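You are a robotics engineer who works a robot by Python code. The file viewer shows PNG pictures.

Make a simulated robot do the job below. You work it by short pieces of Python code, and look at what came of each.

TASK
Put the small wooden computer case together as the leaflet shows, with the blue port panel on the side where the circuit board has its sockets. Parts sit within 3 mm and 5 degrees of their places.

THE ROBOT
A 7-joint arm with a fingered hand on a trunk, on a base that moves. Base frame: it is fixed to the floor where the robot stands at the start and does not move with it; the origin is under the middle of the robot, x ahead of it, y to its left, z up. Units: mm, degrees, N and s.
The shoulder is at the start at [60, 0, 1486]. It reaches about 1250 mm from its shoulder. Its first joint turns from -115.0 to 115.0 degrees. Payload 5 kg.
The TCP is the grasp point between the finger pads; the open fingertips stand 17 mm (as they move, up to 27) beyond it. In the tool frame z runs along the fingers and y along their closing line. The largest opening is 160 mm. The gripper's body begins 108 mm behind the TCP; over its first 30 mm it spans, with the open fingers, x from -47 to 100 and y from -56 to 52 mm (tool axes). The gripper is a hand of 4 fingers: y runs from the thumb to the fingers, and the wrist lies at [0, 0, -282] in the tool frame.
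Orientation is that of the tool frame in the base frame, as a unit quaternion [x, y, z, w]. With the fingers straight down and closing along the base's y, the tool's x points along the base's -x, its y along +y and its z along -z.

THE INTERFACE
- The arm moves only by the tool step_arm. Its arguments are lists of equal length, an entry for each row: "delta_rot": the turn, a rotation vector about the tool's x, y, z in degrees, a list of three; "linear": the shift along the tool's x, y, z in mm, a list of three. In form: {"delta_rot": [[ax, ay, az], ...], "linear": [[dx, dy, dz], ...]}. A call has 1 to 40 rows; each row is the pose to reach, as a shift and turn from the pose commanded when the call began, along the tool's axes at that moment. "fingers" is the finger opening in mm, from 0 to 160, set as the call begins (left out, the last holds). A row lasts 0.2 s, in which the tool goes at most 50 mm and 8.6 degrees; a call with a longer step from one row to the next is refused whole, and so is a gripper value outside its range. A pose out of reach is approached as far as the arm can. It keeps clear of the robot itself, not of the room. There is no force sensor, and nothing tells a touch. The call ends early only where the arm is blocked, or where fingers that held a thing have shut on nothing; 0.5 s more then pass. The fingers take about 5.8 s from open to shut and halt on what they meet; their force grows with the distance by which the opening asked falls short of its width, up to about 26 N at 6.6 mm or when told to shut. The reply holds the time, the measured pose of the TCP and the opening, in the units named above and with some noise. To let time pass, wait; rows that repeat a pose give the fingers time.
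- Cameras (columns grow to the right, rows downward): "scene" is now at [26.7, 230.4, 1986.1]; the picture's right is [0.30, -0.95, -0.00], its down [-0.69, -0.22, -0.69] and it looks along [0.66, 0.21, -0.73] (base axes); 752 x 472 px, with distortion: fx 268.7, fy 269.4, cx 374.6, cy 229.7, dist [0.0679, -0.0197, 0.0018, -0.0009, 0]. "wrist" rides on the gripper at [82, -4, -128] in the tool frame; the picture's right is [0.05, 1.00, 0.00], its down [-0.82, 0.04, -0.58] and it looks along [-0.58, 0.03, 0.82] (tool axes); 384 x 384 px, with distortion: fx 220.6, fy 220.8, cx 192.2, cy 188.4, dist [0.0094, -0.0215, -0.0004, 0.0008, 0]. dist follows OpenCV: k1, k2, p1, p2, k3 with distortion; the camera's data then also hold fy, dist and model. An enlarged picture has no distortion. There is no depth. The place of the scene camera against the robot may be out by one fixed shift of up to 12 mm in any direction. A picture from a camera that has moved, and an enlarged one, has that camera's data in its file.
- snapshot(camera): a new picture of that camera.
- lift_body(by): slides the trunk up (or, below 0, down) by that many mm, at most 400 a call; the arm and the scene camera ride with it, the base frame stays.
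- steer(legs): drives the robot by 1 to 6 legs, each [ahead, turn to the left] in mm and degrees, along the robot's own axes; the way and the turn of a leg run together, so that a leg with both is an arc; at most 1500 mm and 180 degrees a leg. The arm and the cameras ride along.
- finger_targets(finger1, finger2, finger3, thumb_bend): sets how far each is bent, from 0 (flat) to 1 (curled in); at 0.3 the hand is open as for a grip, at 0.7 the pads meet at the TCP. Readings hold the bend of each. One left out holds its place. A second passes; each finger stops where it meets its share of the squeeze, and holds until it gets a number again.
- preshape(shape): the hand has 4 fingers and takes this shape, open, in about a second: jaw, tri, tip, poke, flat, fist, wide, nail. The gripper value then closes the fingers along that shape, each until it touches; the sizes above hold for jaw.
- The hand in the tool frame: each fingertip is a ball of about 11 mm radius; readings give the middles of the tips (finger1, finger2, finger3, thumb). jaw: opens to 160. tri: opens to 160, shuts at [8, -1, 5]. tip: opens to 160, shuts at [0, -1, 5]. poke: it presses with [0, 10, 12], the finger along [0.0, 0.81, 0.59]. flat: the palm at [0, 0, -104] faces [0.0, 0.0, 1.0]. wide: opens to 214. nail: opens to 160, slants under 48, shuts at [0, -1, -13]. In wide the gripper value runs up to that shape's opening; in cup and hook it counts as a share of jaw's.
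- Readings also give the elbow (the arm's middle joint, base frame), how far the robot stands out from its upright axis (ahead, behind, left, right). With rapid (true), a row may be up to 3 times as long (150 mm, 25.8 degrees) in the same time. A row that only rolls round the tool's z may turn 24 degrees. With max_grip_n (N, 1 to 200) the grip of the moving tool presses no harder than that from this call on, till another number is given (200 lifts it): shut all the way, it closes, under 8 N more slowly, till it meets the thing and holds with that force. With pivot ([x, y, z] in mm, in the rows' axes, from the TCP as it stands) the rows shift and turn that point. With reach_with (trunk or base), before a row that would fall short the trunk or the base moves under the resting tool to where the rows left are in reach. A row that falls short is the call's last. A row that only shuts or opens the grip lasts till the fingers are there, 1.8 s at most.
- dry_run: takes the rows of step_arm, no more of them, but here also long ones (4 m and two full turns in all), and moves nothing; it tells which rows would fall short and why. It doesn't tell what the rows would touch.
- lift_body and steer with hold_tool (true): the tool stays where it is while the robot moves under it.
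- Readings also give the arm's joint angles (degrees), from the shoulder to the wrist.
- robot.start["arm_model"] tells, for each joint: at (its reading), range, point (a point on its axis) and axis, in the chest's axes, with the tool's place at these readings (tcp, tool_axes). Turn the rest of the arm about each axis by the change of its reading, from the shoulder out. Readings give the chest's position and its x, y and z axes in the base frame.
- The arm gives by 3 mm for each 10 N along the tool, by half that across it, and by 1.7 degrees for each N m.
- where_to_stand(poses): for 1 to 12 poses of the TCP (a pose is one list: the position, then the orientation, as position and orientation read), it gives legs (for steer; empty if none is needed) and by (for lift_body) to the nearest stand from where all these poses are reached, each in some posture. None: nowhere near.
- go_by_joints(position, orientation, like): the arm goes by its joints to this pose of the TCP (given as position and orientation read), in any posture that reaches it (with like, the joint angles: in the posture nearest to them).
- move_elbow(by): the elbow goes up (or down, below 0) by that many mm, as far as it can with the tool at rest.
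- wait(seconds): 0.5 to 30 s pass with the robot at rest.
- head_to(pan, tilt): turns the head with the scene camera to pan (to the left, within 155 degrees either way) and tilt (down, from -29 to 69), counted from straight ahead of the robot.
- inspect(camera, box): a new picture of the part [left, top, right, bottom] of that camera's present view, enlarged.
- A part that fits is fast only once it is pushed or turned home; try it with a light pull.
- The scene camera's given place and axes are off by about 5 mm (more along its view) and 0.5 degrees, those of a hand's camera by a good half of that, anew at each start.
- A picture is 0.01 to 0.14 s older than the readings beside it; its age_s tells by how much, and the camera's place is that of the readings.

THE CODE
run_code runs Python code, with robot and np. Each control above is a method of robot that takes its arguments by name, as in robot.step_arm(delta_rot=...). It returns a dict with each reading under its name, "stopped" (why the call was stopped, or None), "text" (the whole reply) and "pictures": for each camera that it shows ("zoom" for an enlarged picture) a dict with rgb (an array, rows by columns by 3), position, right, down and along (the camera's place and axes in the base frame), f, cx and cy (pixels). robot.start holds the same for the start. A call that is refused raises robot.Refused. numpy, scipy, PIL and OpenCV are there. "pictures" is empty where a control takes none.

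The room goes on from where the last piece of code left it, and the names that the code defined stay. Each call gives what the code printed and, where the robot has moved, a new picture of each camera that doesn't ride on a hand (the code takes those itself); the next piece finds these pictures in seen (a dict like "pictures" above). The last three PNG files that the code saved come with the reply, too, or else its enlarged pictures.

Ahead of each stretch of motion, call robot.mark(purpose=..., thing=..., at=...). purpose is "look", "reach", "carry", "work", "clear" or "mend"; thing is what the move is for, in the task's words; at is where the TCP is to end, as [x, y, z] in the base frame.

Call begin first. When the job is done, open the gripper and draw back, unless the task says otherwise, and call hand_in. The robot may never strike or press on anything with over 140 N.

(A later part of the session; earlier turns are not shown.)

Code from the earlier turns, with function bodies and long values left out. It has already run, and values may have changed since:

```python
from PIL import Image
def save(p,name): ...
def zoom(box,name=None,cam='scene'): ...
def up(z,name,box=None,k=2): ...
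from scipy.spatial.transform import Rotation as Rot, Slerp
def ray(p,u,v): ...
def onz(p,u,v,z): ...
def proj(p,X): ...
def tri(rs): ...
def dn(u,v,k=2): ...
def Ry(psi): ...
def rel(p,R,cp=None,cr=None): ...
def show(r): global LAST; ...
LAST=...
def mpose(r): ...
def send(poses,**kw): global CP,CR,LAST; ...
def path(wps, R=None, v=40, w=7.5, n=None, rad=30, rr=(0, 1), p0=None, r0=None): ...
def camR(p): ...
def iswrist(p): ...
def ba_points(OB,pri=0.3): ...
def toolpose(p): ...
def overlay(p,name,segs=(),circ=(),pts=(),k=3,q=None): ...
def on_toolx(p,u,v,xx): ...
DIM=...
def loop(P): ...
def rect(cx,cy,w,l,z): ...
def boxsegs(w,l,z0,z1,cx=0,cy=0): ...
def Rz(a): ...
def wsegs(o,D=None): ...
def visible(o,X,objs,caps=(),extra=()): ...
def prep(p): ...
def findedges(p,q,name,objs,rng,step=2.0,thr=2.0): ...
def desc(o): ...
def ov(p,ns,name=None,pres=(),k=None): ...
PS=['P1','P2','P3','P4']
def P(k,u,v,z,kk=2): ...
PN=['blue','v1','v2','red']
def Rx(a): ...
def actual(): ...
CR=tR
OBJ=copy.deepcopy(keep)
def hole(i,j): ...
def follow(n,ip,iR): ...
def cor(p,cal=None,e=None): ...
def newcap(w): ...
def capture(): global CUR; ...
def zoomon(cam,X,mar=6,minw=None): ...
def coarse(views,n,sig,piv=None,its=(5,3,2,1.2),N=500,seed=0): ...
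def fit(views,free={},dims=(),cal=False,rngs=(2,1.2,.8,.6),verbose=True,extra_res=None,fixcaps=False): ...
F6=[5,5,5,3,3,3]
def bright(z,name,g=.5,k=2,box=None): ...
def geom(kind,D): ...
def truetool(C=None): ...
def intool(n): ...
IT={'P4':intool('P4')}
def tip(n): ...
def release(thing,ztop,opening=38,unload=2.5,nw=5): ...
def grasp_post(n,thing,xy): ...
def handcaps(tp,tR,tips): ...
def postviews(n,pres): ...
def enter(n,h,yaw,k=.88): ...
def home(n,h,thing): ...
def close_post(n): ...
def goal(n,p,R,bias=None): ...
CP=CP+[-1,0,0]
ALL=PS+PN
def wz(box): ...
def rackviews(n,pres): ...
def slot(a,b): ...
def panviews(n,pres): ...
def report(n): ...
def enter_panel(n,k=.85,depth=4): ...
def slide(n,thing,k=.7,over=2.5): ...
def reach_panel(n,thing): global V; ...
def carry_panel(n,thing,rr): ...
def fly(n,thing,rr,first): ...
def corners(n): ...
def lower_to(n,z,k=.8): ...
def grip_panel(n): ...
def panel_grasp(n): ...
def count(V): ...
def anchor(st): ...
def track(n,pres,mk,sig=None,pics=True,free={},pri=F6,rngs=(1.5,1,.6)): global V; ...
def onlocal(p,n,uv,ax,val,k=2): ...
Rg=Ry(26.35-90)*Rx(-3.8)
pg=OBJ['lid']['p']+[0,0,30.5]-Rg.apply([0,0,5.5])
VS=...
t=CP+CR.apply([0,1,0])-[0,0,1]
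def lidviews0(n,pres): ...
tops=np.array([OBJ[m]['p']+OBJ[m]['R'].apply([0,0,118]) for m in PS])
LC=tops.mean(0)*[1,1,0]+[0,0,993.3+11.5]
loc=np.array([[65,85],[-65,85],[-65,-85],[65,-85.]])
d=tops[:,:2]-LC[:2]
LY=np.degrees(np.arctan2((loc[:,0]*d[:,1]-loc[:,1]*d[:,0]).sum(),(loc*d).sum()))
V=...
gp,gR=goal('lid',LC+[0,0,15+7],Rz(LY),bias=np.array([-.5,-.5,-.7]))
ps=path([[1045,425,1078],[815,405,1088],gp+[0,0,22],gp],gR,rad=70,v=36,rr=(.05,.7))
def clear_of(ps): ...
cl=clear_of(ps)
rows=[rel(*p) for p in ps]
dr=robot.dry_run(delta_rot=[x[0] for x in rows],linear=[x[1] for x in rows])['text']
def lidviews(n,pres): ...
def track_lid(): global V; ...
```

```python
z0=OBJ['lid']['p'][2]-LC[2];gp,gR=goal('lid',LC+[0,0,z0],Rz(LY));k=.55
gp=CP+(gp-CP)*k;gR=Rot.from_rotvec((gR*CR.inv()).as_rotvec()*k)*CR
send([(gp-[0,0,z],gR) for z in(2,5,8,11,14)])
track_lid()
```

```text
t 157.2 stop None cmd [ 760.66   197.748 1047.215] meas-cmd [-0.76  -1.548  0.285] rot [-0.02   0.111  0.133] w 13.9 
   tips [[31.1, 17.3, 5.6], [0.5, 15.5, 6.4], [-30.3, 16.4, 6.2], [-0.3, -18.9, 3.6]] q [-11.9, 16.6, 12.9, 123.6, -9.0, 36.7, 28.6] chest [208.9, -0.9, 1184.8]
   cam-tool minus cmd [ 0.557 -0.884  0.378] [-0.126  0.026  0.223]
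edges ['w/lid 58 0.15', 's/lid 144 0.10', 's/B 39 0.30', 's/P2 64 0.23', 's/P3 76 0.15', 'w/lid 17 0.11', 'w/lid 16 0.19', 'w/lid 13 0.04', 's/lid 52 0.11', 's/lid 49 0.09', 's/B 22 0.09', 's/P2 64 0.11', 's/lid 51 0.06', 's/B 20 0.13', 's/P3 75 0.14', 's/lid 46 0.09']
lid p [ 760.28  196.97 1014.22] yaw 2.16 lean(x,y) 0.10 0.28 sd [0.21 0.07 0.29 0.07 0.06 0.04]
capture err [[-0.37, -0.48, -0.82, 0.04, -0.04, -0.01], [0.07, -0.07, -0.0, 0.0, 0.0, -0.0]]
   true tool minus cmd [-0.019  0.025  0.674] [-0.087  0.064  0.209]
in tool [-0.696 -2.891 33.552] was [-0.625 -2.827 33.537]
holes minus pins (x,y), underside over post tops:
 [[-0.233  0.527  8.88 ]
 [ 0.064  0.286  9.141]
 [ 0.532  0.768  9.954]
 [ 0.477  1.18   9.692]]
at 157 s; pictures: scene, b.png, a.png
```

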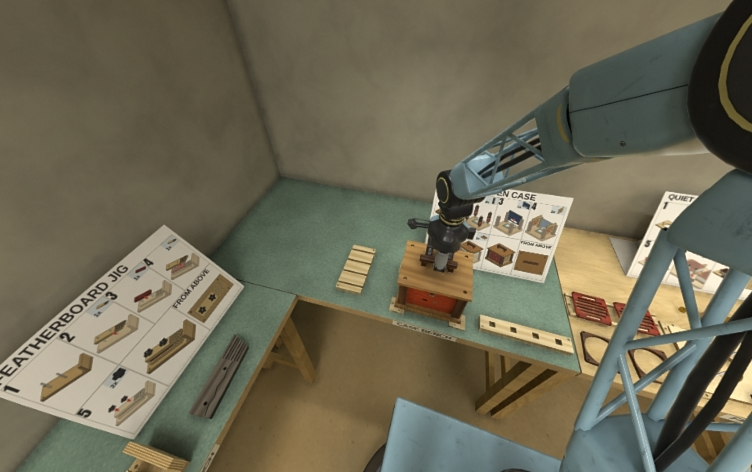

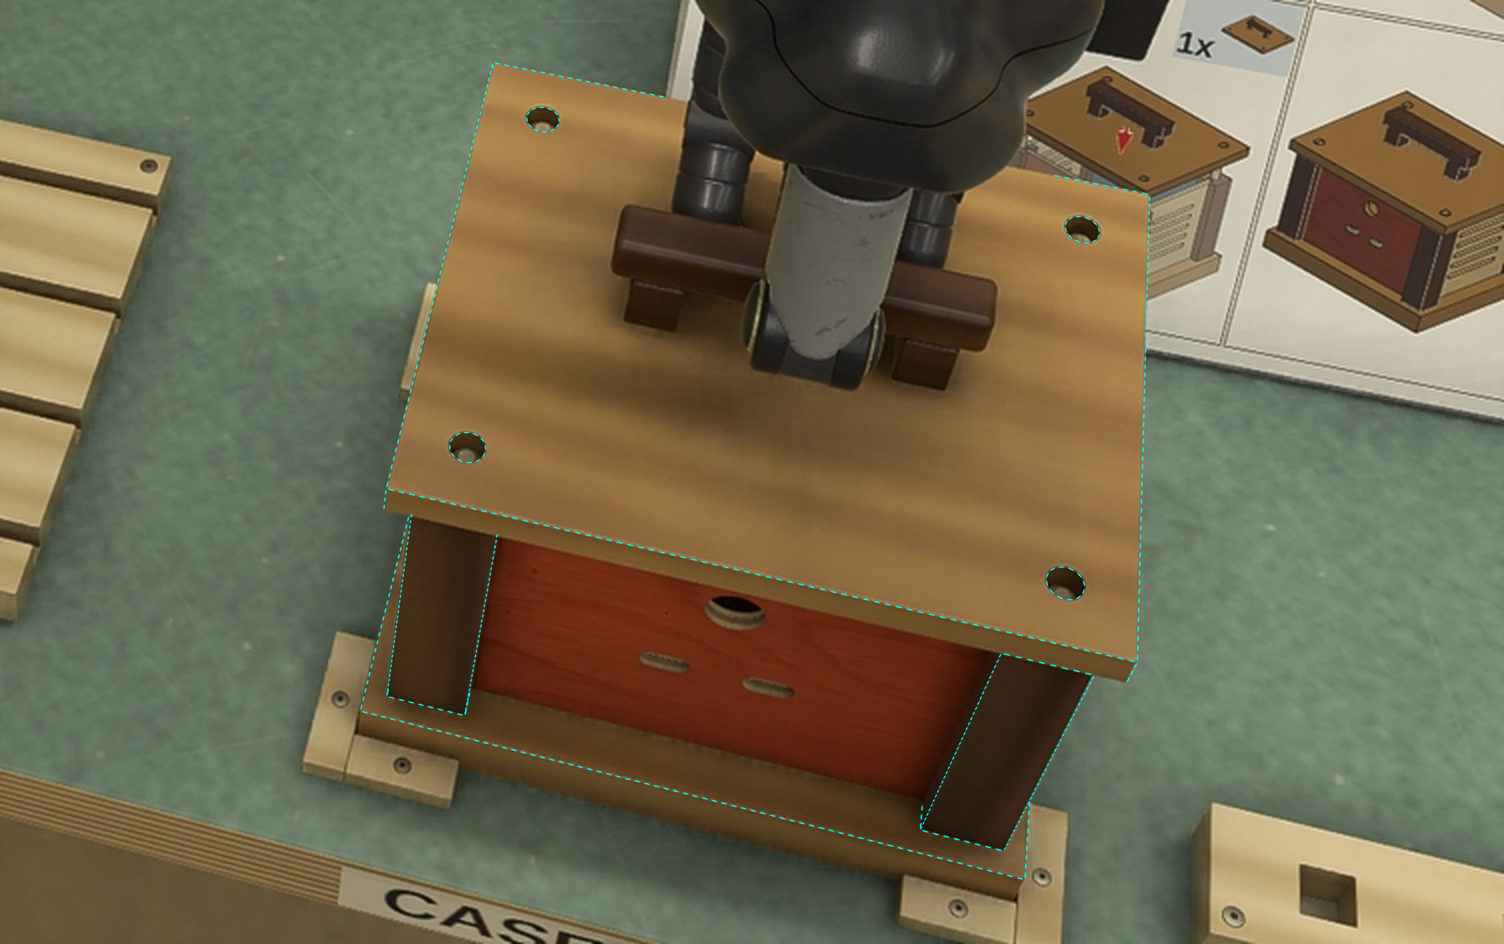

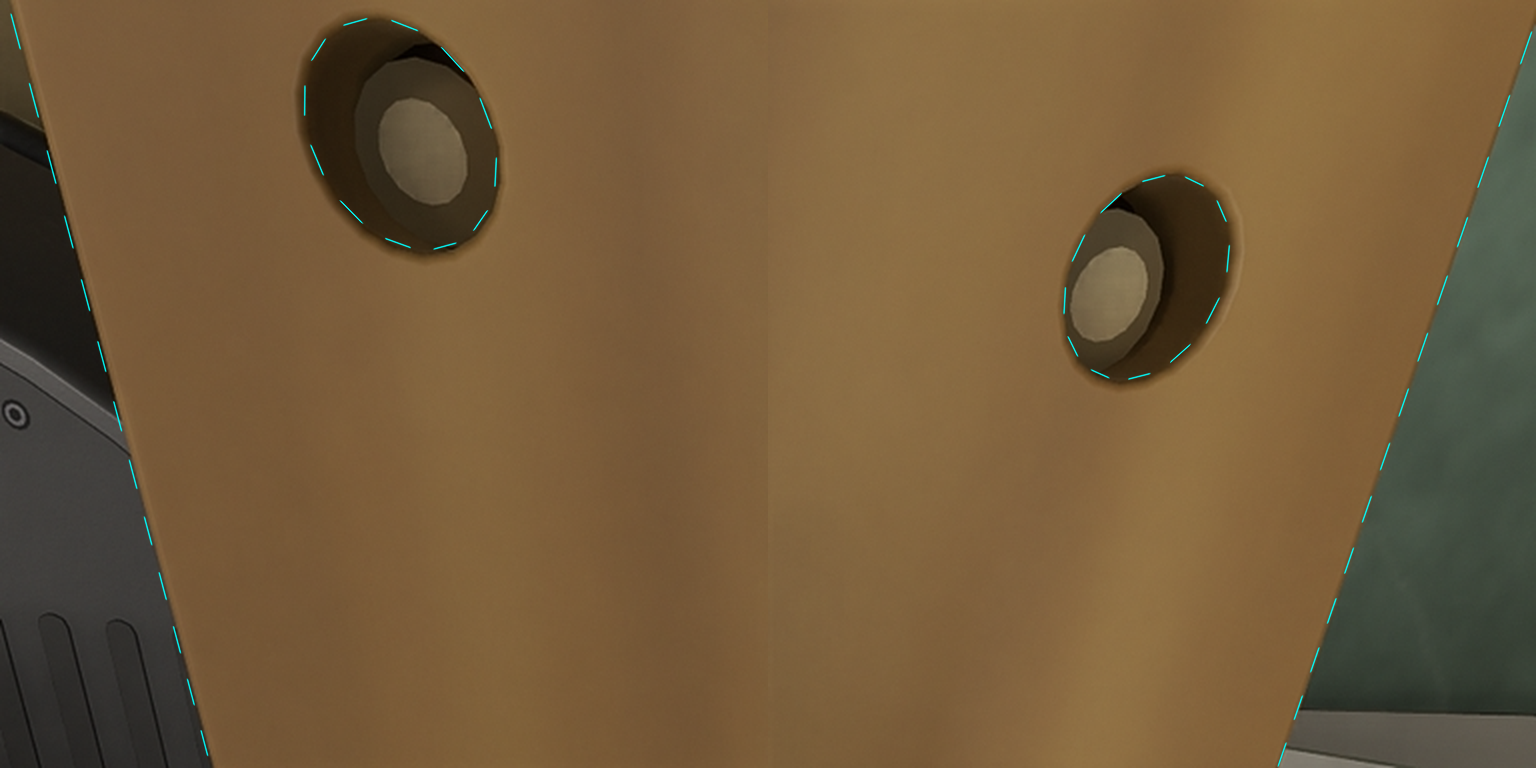

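```python
c=CP.copy()
robot.mark(purpose='work',thing='lid',at=list(map(float,c+[0,-.4,-9.4])))
send([(c+[-.1,-.4,-z],CR) for z in(3,7,10,13,15,16)])
track_lid()
```

```text
t 158.6 stop None cmd [ 760.56   197.348 1031.215] meas-cmd [-1.16  -1.348  6.185] rot [-0.182  0.108  0.127] w 14.6 
   tips [[31.1, 17.3, 5.6], [0.3, 17.2, 5.4], [-30.3, 16.4, 6.2], [0.1, -18.8, 2.4]] q [-12.1, 17.4, 12.5, 124.0, -9.5, 35.3, 29.0] chest [207.4, -1.8, 1186.0]
   cam-tool minus cmd [ 0.159 -1.801  6.221] [ 0.023 -0.172  0.057]
edges ['w/lid 36 0.13', 's/lid 97 0.11', 's/B 38 0.35', 's/P2 62 0.23', 's/P3 60 0.15', 'w/lid 4 0.09', 'w/lid 5 0.27', 'w/lid 13 0.05', 's/lid 32 0.20', 's/lid 38 0.11', 's/B 24 0.08', 's/P2 62 0.12', 's/lid 39 0.03', 's/B 20 0.19', 's/P3 60 0.13', 's/lid 35 0.05']
lid p [ 760.72  196.46 1005.54] yaw 2.07 lean(x,y) -0.12 0.18 sd [0.24 0.08 0.32 0.1  0.08 0.05]
capture err [[0.16, -0.31, -0.64, 0.06, 0.02, -0.0], [0.12, -0.05, -0.01, 0.01, 0.01, -0.0]]
   true tool minus cmd [ 0.276 -1.024  6.482] [ 0.086 -0.178  0.072]
in tool [ 0.13  -2.642 32.053] was [-0.696 -2.891 33.552]
holes minus pins (x,y), underside over post tops:
 [[ 0.376 -0.058  0.589]
 [ 0.666 -0.112  0.337]
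 [ 0.885  0.36   0.883]
 [ 0.837  0.584  1.135]]
at 159 s; pictures: scene, b.png, a.png
```

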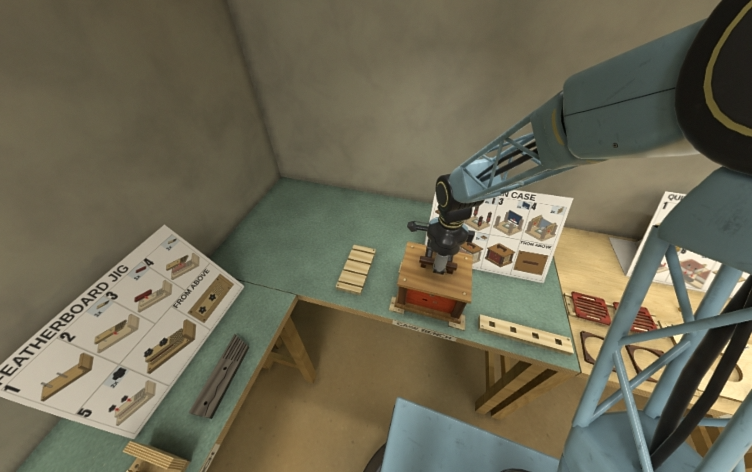

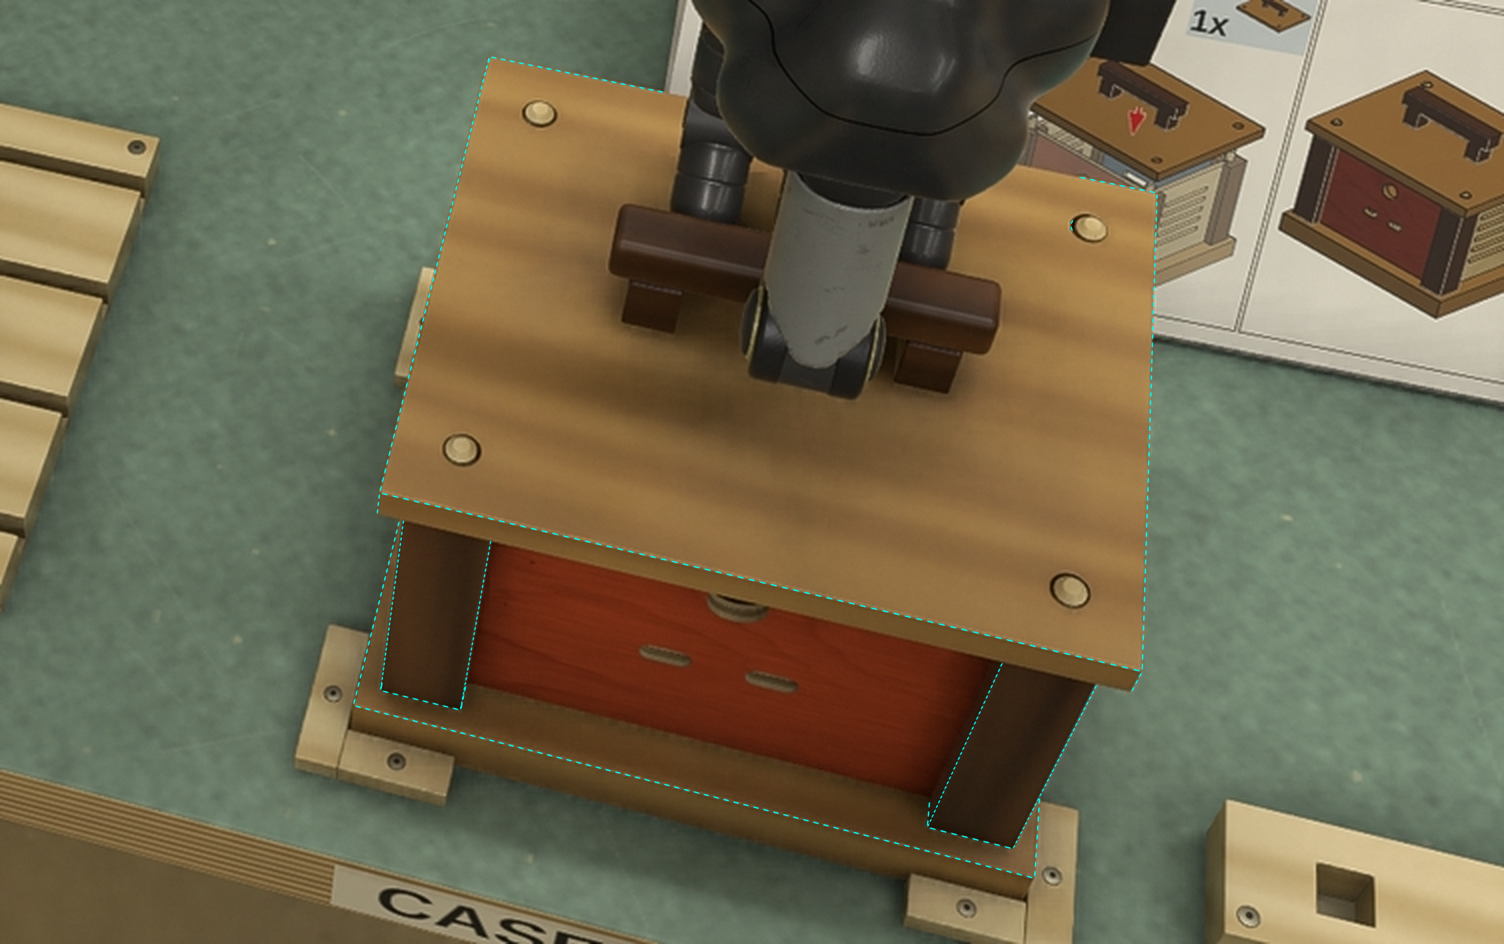

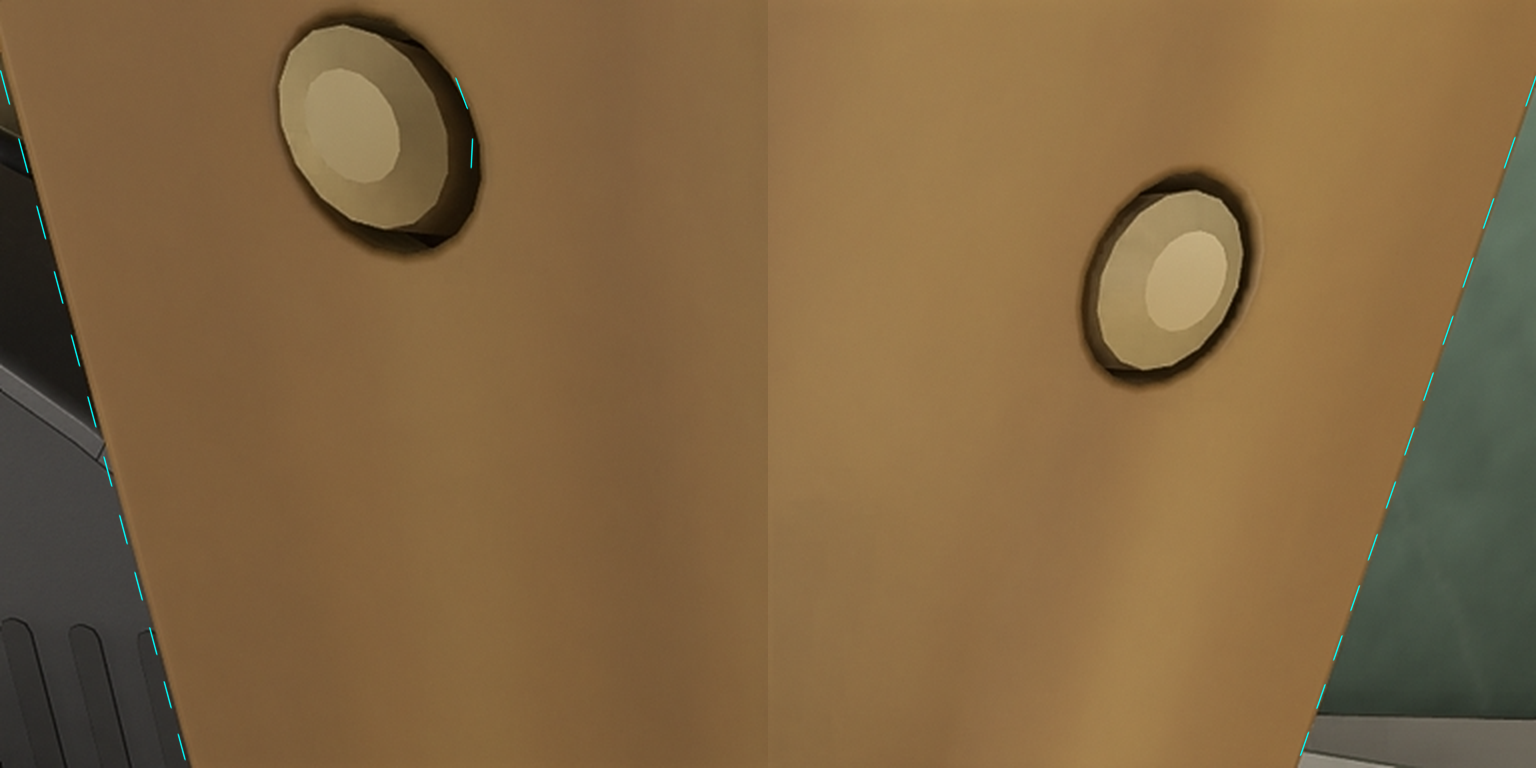

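```python
c=CP.copy();end=c+[-50,-40,150]
robot.mark(purpose='clear',thing='lid',at=list(map(float,end)))
ps=[(c+[0,0,z],CR) for z in(2.5,4.5,5,5.5,8)]
ps+=path([c+[0,0,75],end],v=30,rad=30,p0=ps[-1][0])
send(ps,fingers=70)
capture()
zf=zoomon('scene',np.r_[wsegs(OBJ['lid']).reshape(-1,3),wsegs(OBJ['B']).reshape(-1,3)])
V=[(zf,['lid','B','P2','P3','red'],ALL),(wz([0,0,384,384]),['lid','B','P2','P3','red'],ALL),(zoomon('wrist',wsegs(OBJ['lid'])),['lid','B','P2','P3','red'],ALL)]
anchor(V);fit(V,{'lid':[1,1,1,.5,.5,1],'B':[.5,.5,.1,.05,.05,.5],'P2':[1,1,1,1,1,2],'P3':[1,1,1,1,1,2]})
B=OBJ['B']
for m in ['lid']+PS+PN: print(m,np.round(B['R'].inv().apply(OBJ[m]['p']-B['p']),1),np.round((B['R'].inv()*OBJ[m]['R']).as_euler('zyx',degrees=True),1))
up(zf,'a.png');up(CUR['wrist'],'b.png',k=2)
```

```text
t 161.4 stop None cmd [ 710.56   157.348 1181.215] meas-cmd [-0.36  -1.748 -0.715] rot [-0.106  0.029  0.291] w 69.7 
   tips [[30.4, 45.1, 6.1], [-0.4, 44.4, 6.4], [-30.1, 44.6, 5.6], [0.6, -46.9, 4.2]] q [-8.0, 0.0, 12.8, 124.1, -1.9, 51.8, 19.3] chest [209.1, 1.1, 1185.0]
   cam-tool minus cmd [-0.894 -3.282 -1.407] [-0.036 -0.13   0.225]
edges ['s/lid 96 0.06', 's/B 38 0.15', 's/P2 62 0.20', 's/P3 60 0.07', 's/red 22 0.08', 'w/lid 58 0.30', 'w/lid 59 0.11']
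lid p [ 760.78  196.3  1005.12] yaw 1.99 lean(x,y) -0.19 0.25 sd [0.32 0.25 0.41 0.17 0.11 0.09]
B p [760.39 196.06 883.36] yaw 1.80 lean(x,y) 0.00 0.02 sd [0.21 0.31 0.1  0.05 0.05 0.16]
P2 p [691.94 279.28 883.89] yaw -87.16 lean(x,y) -0.45 -0.15 sd [0.52 0.37 0.88 0.22 0.97 1.18]
P3 p [698.   108.93 883.65] yaw 3.05 lean(x,y) 0.23 0.02 sd [0.52 0.36 0.87 0.31 0.92 0.9 ]
capture err [[0.1, -0.0, -0.01, -0.0, 0.01, -0.0], [0.67, -1.02, -1.27, 0.21, 0.09, 0.1]]
lid [  0.4   0.2 121.8] [ 0.2 -0.2 -0.2]
P1 [64.9 85.6  0.4] [-179.9   -0.2   -0. ]
P2 [-65.8  85.3   0.6] [-89.   -0.5   0.2]
P3 [-65.1 -85.1   0.3] [1.2 0.2 0. ]
P4 [ 65.  -85.    0.5] [90.  -0.1 -0. ]
blue [64.6 -0.  -0.3] [-0.1  0.2 -0.1]
v1 [-0.5 85.5  0.1] [-89.8  -0.    0. ]
v2 [ -0.2 -85.    0.1] [-89.9  -0.    0. ]
red [-64.9  -0.1   0.1] [ 0.4 -0.1  0.1]
at 161 s; pictures: scene, a.png, b.png
```

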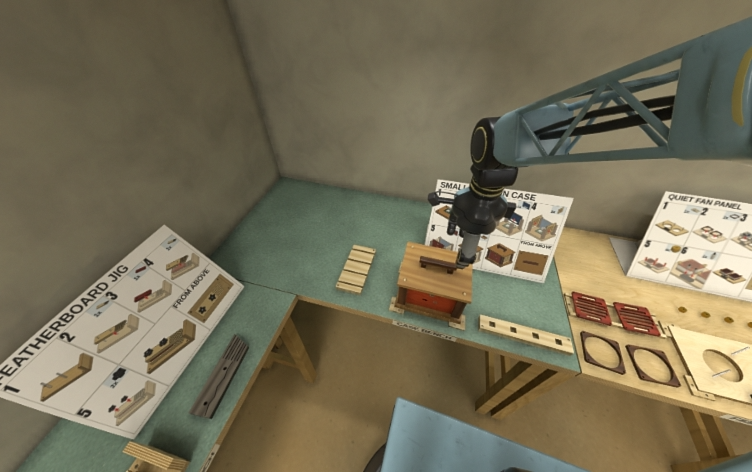

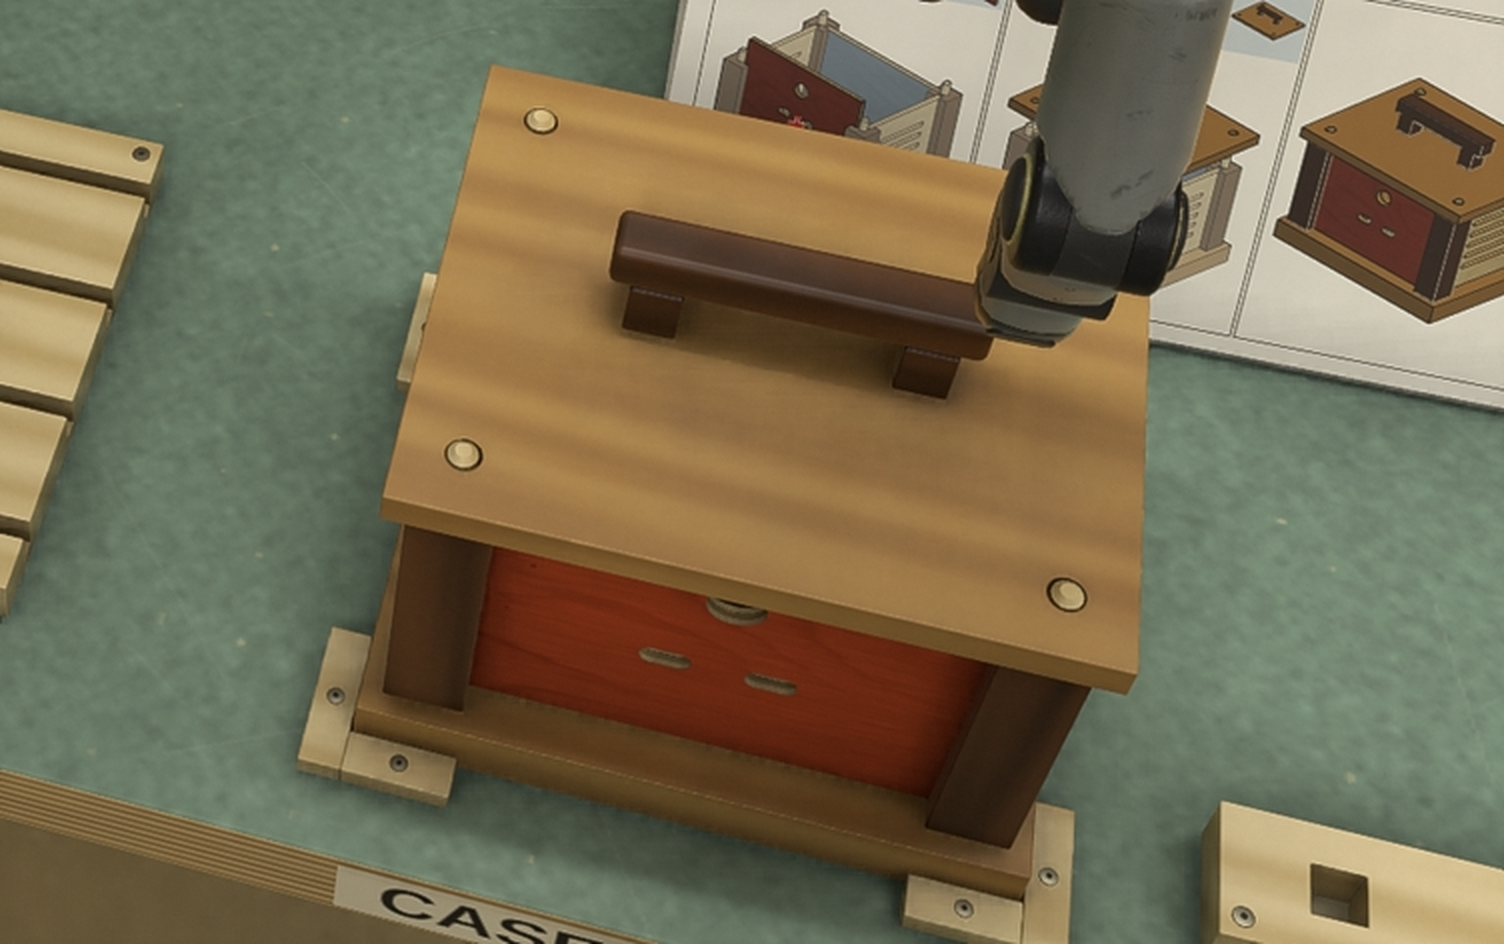

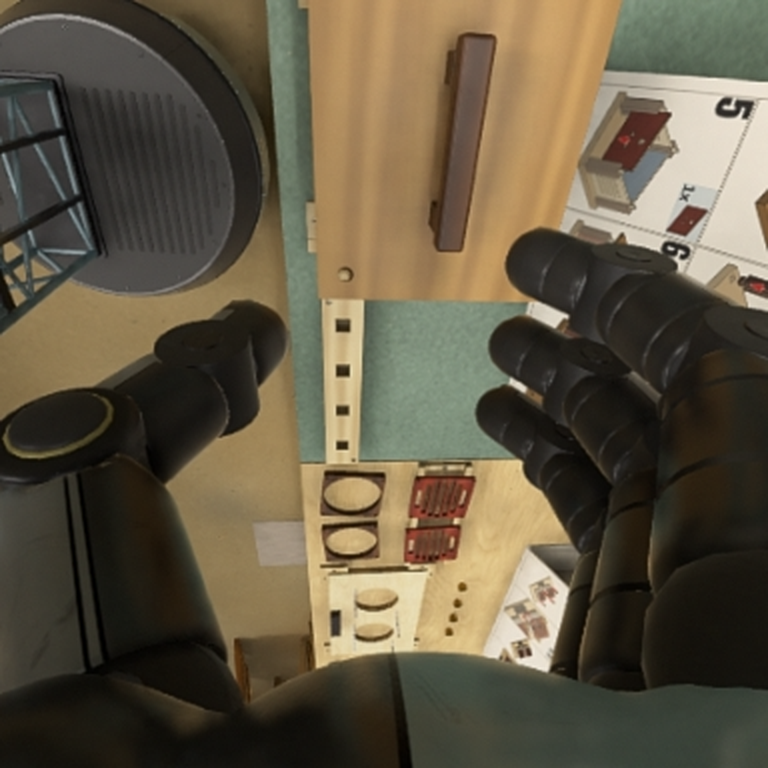

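Request:
hand_in()

```text
Handed in.
```

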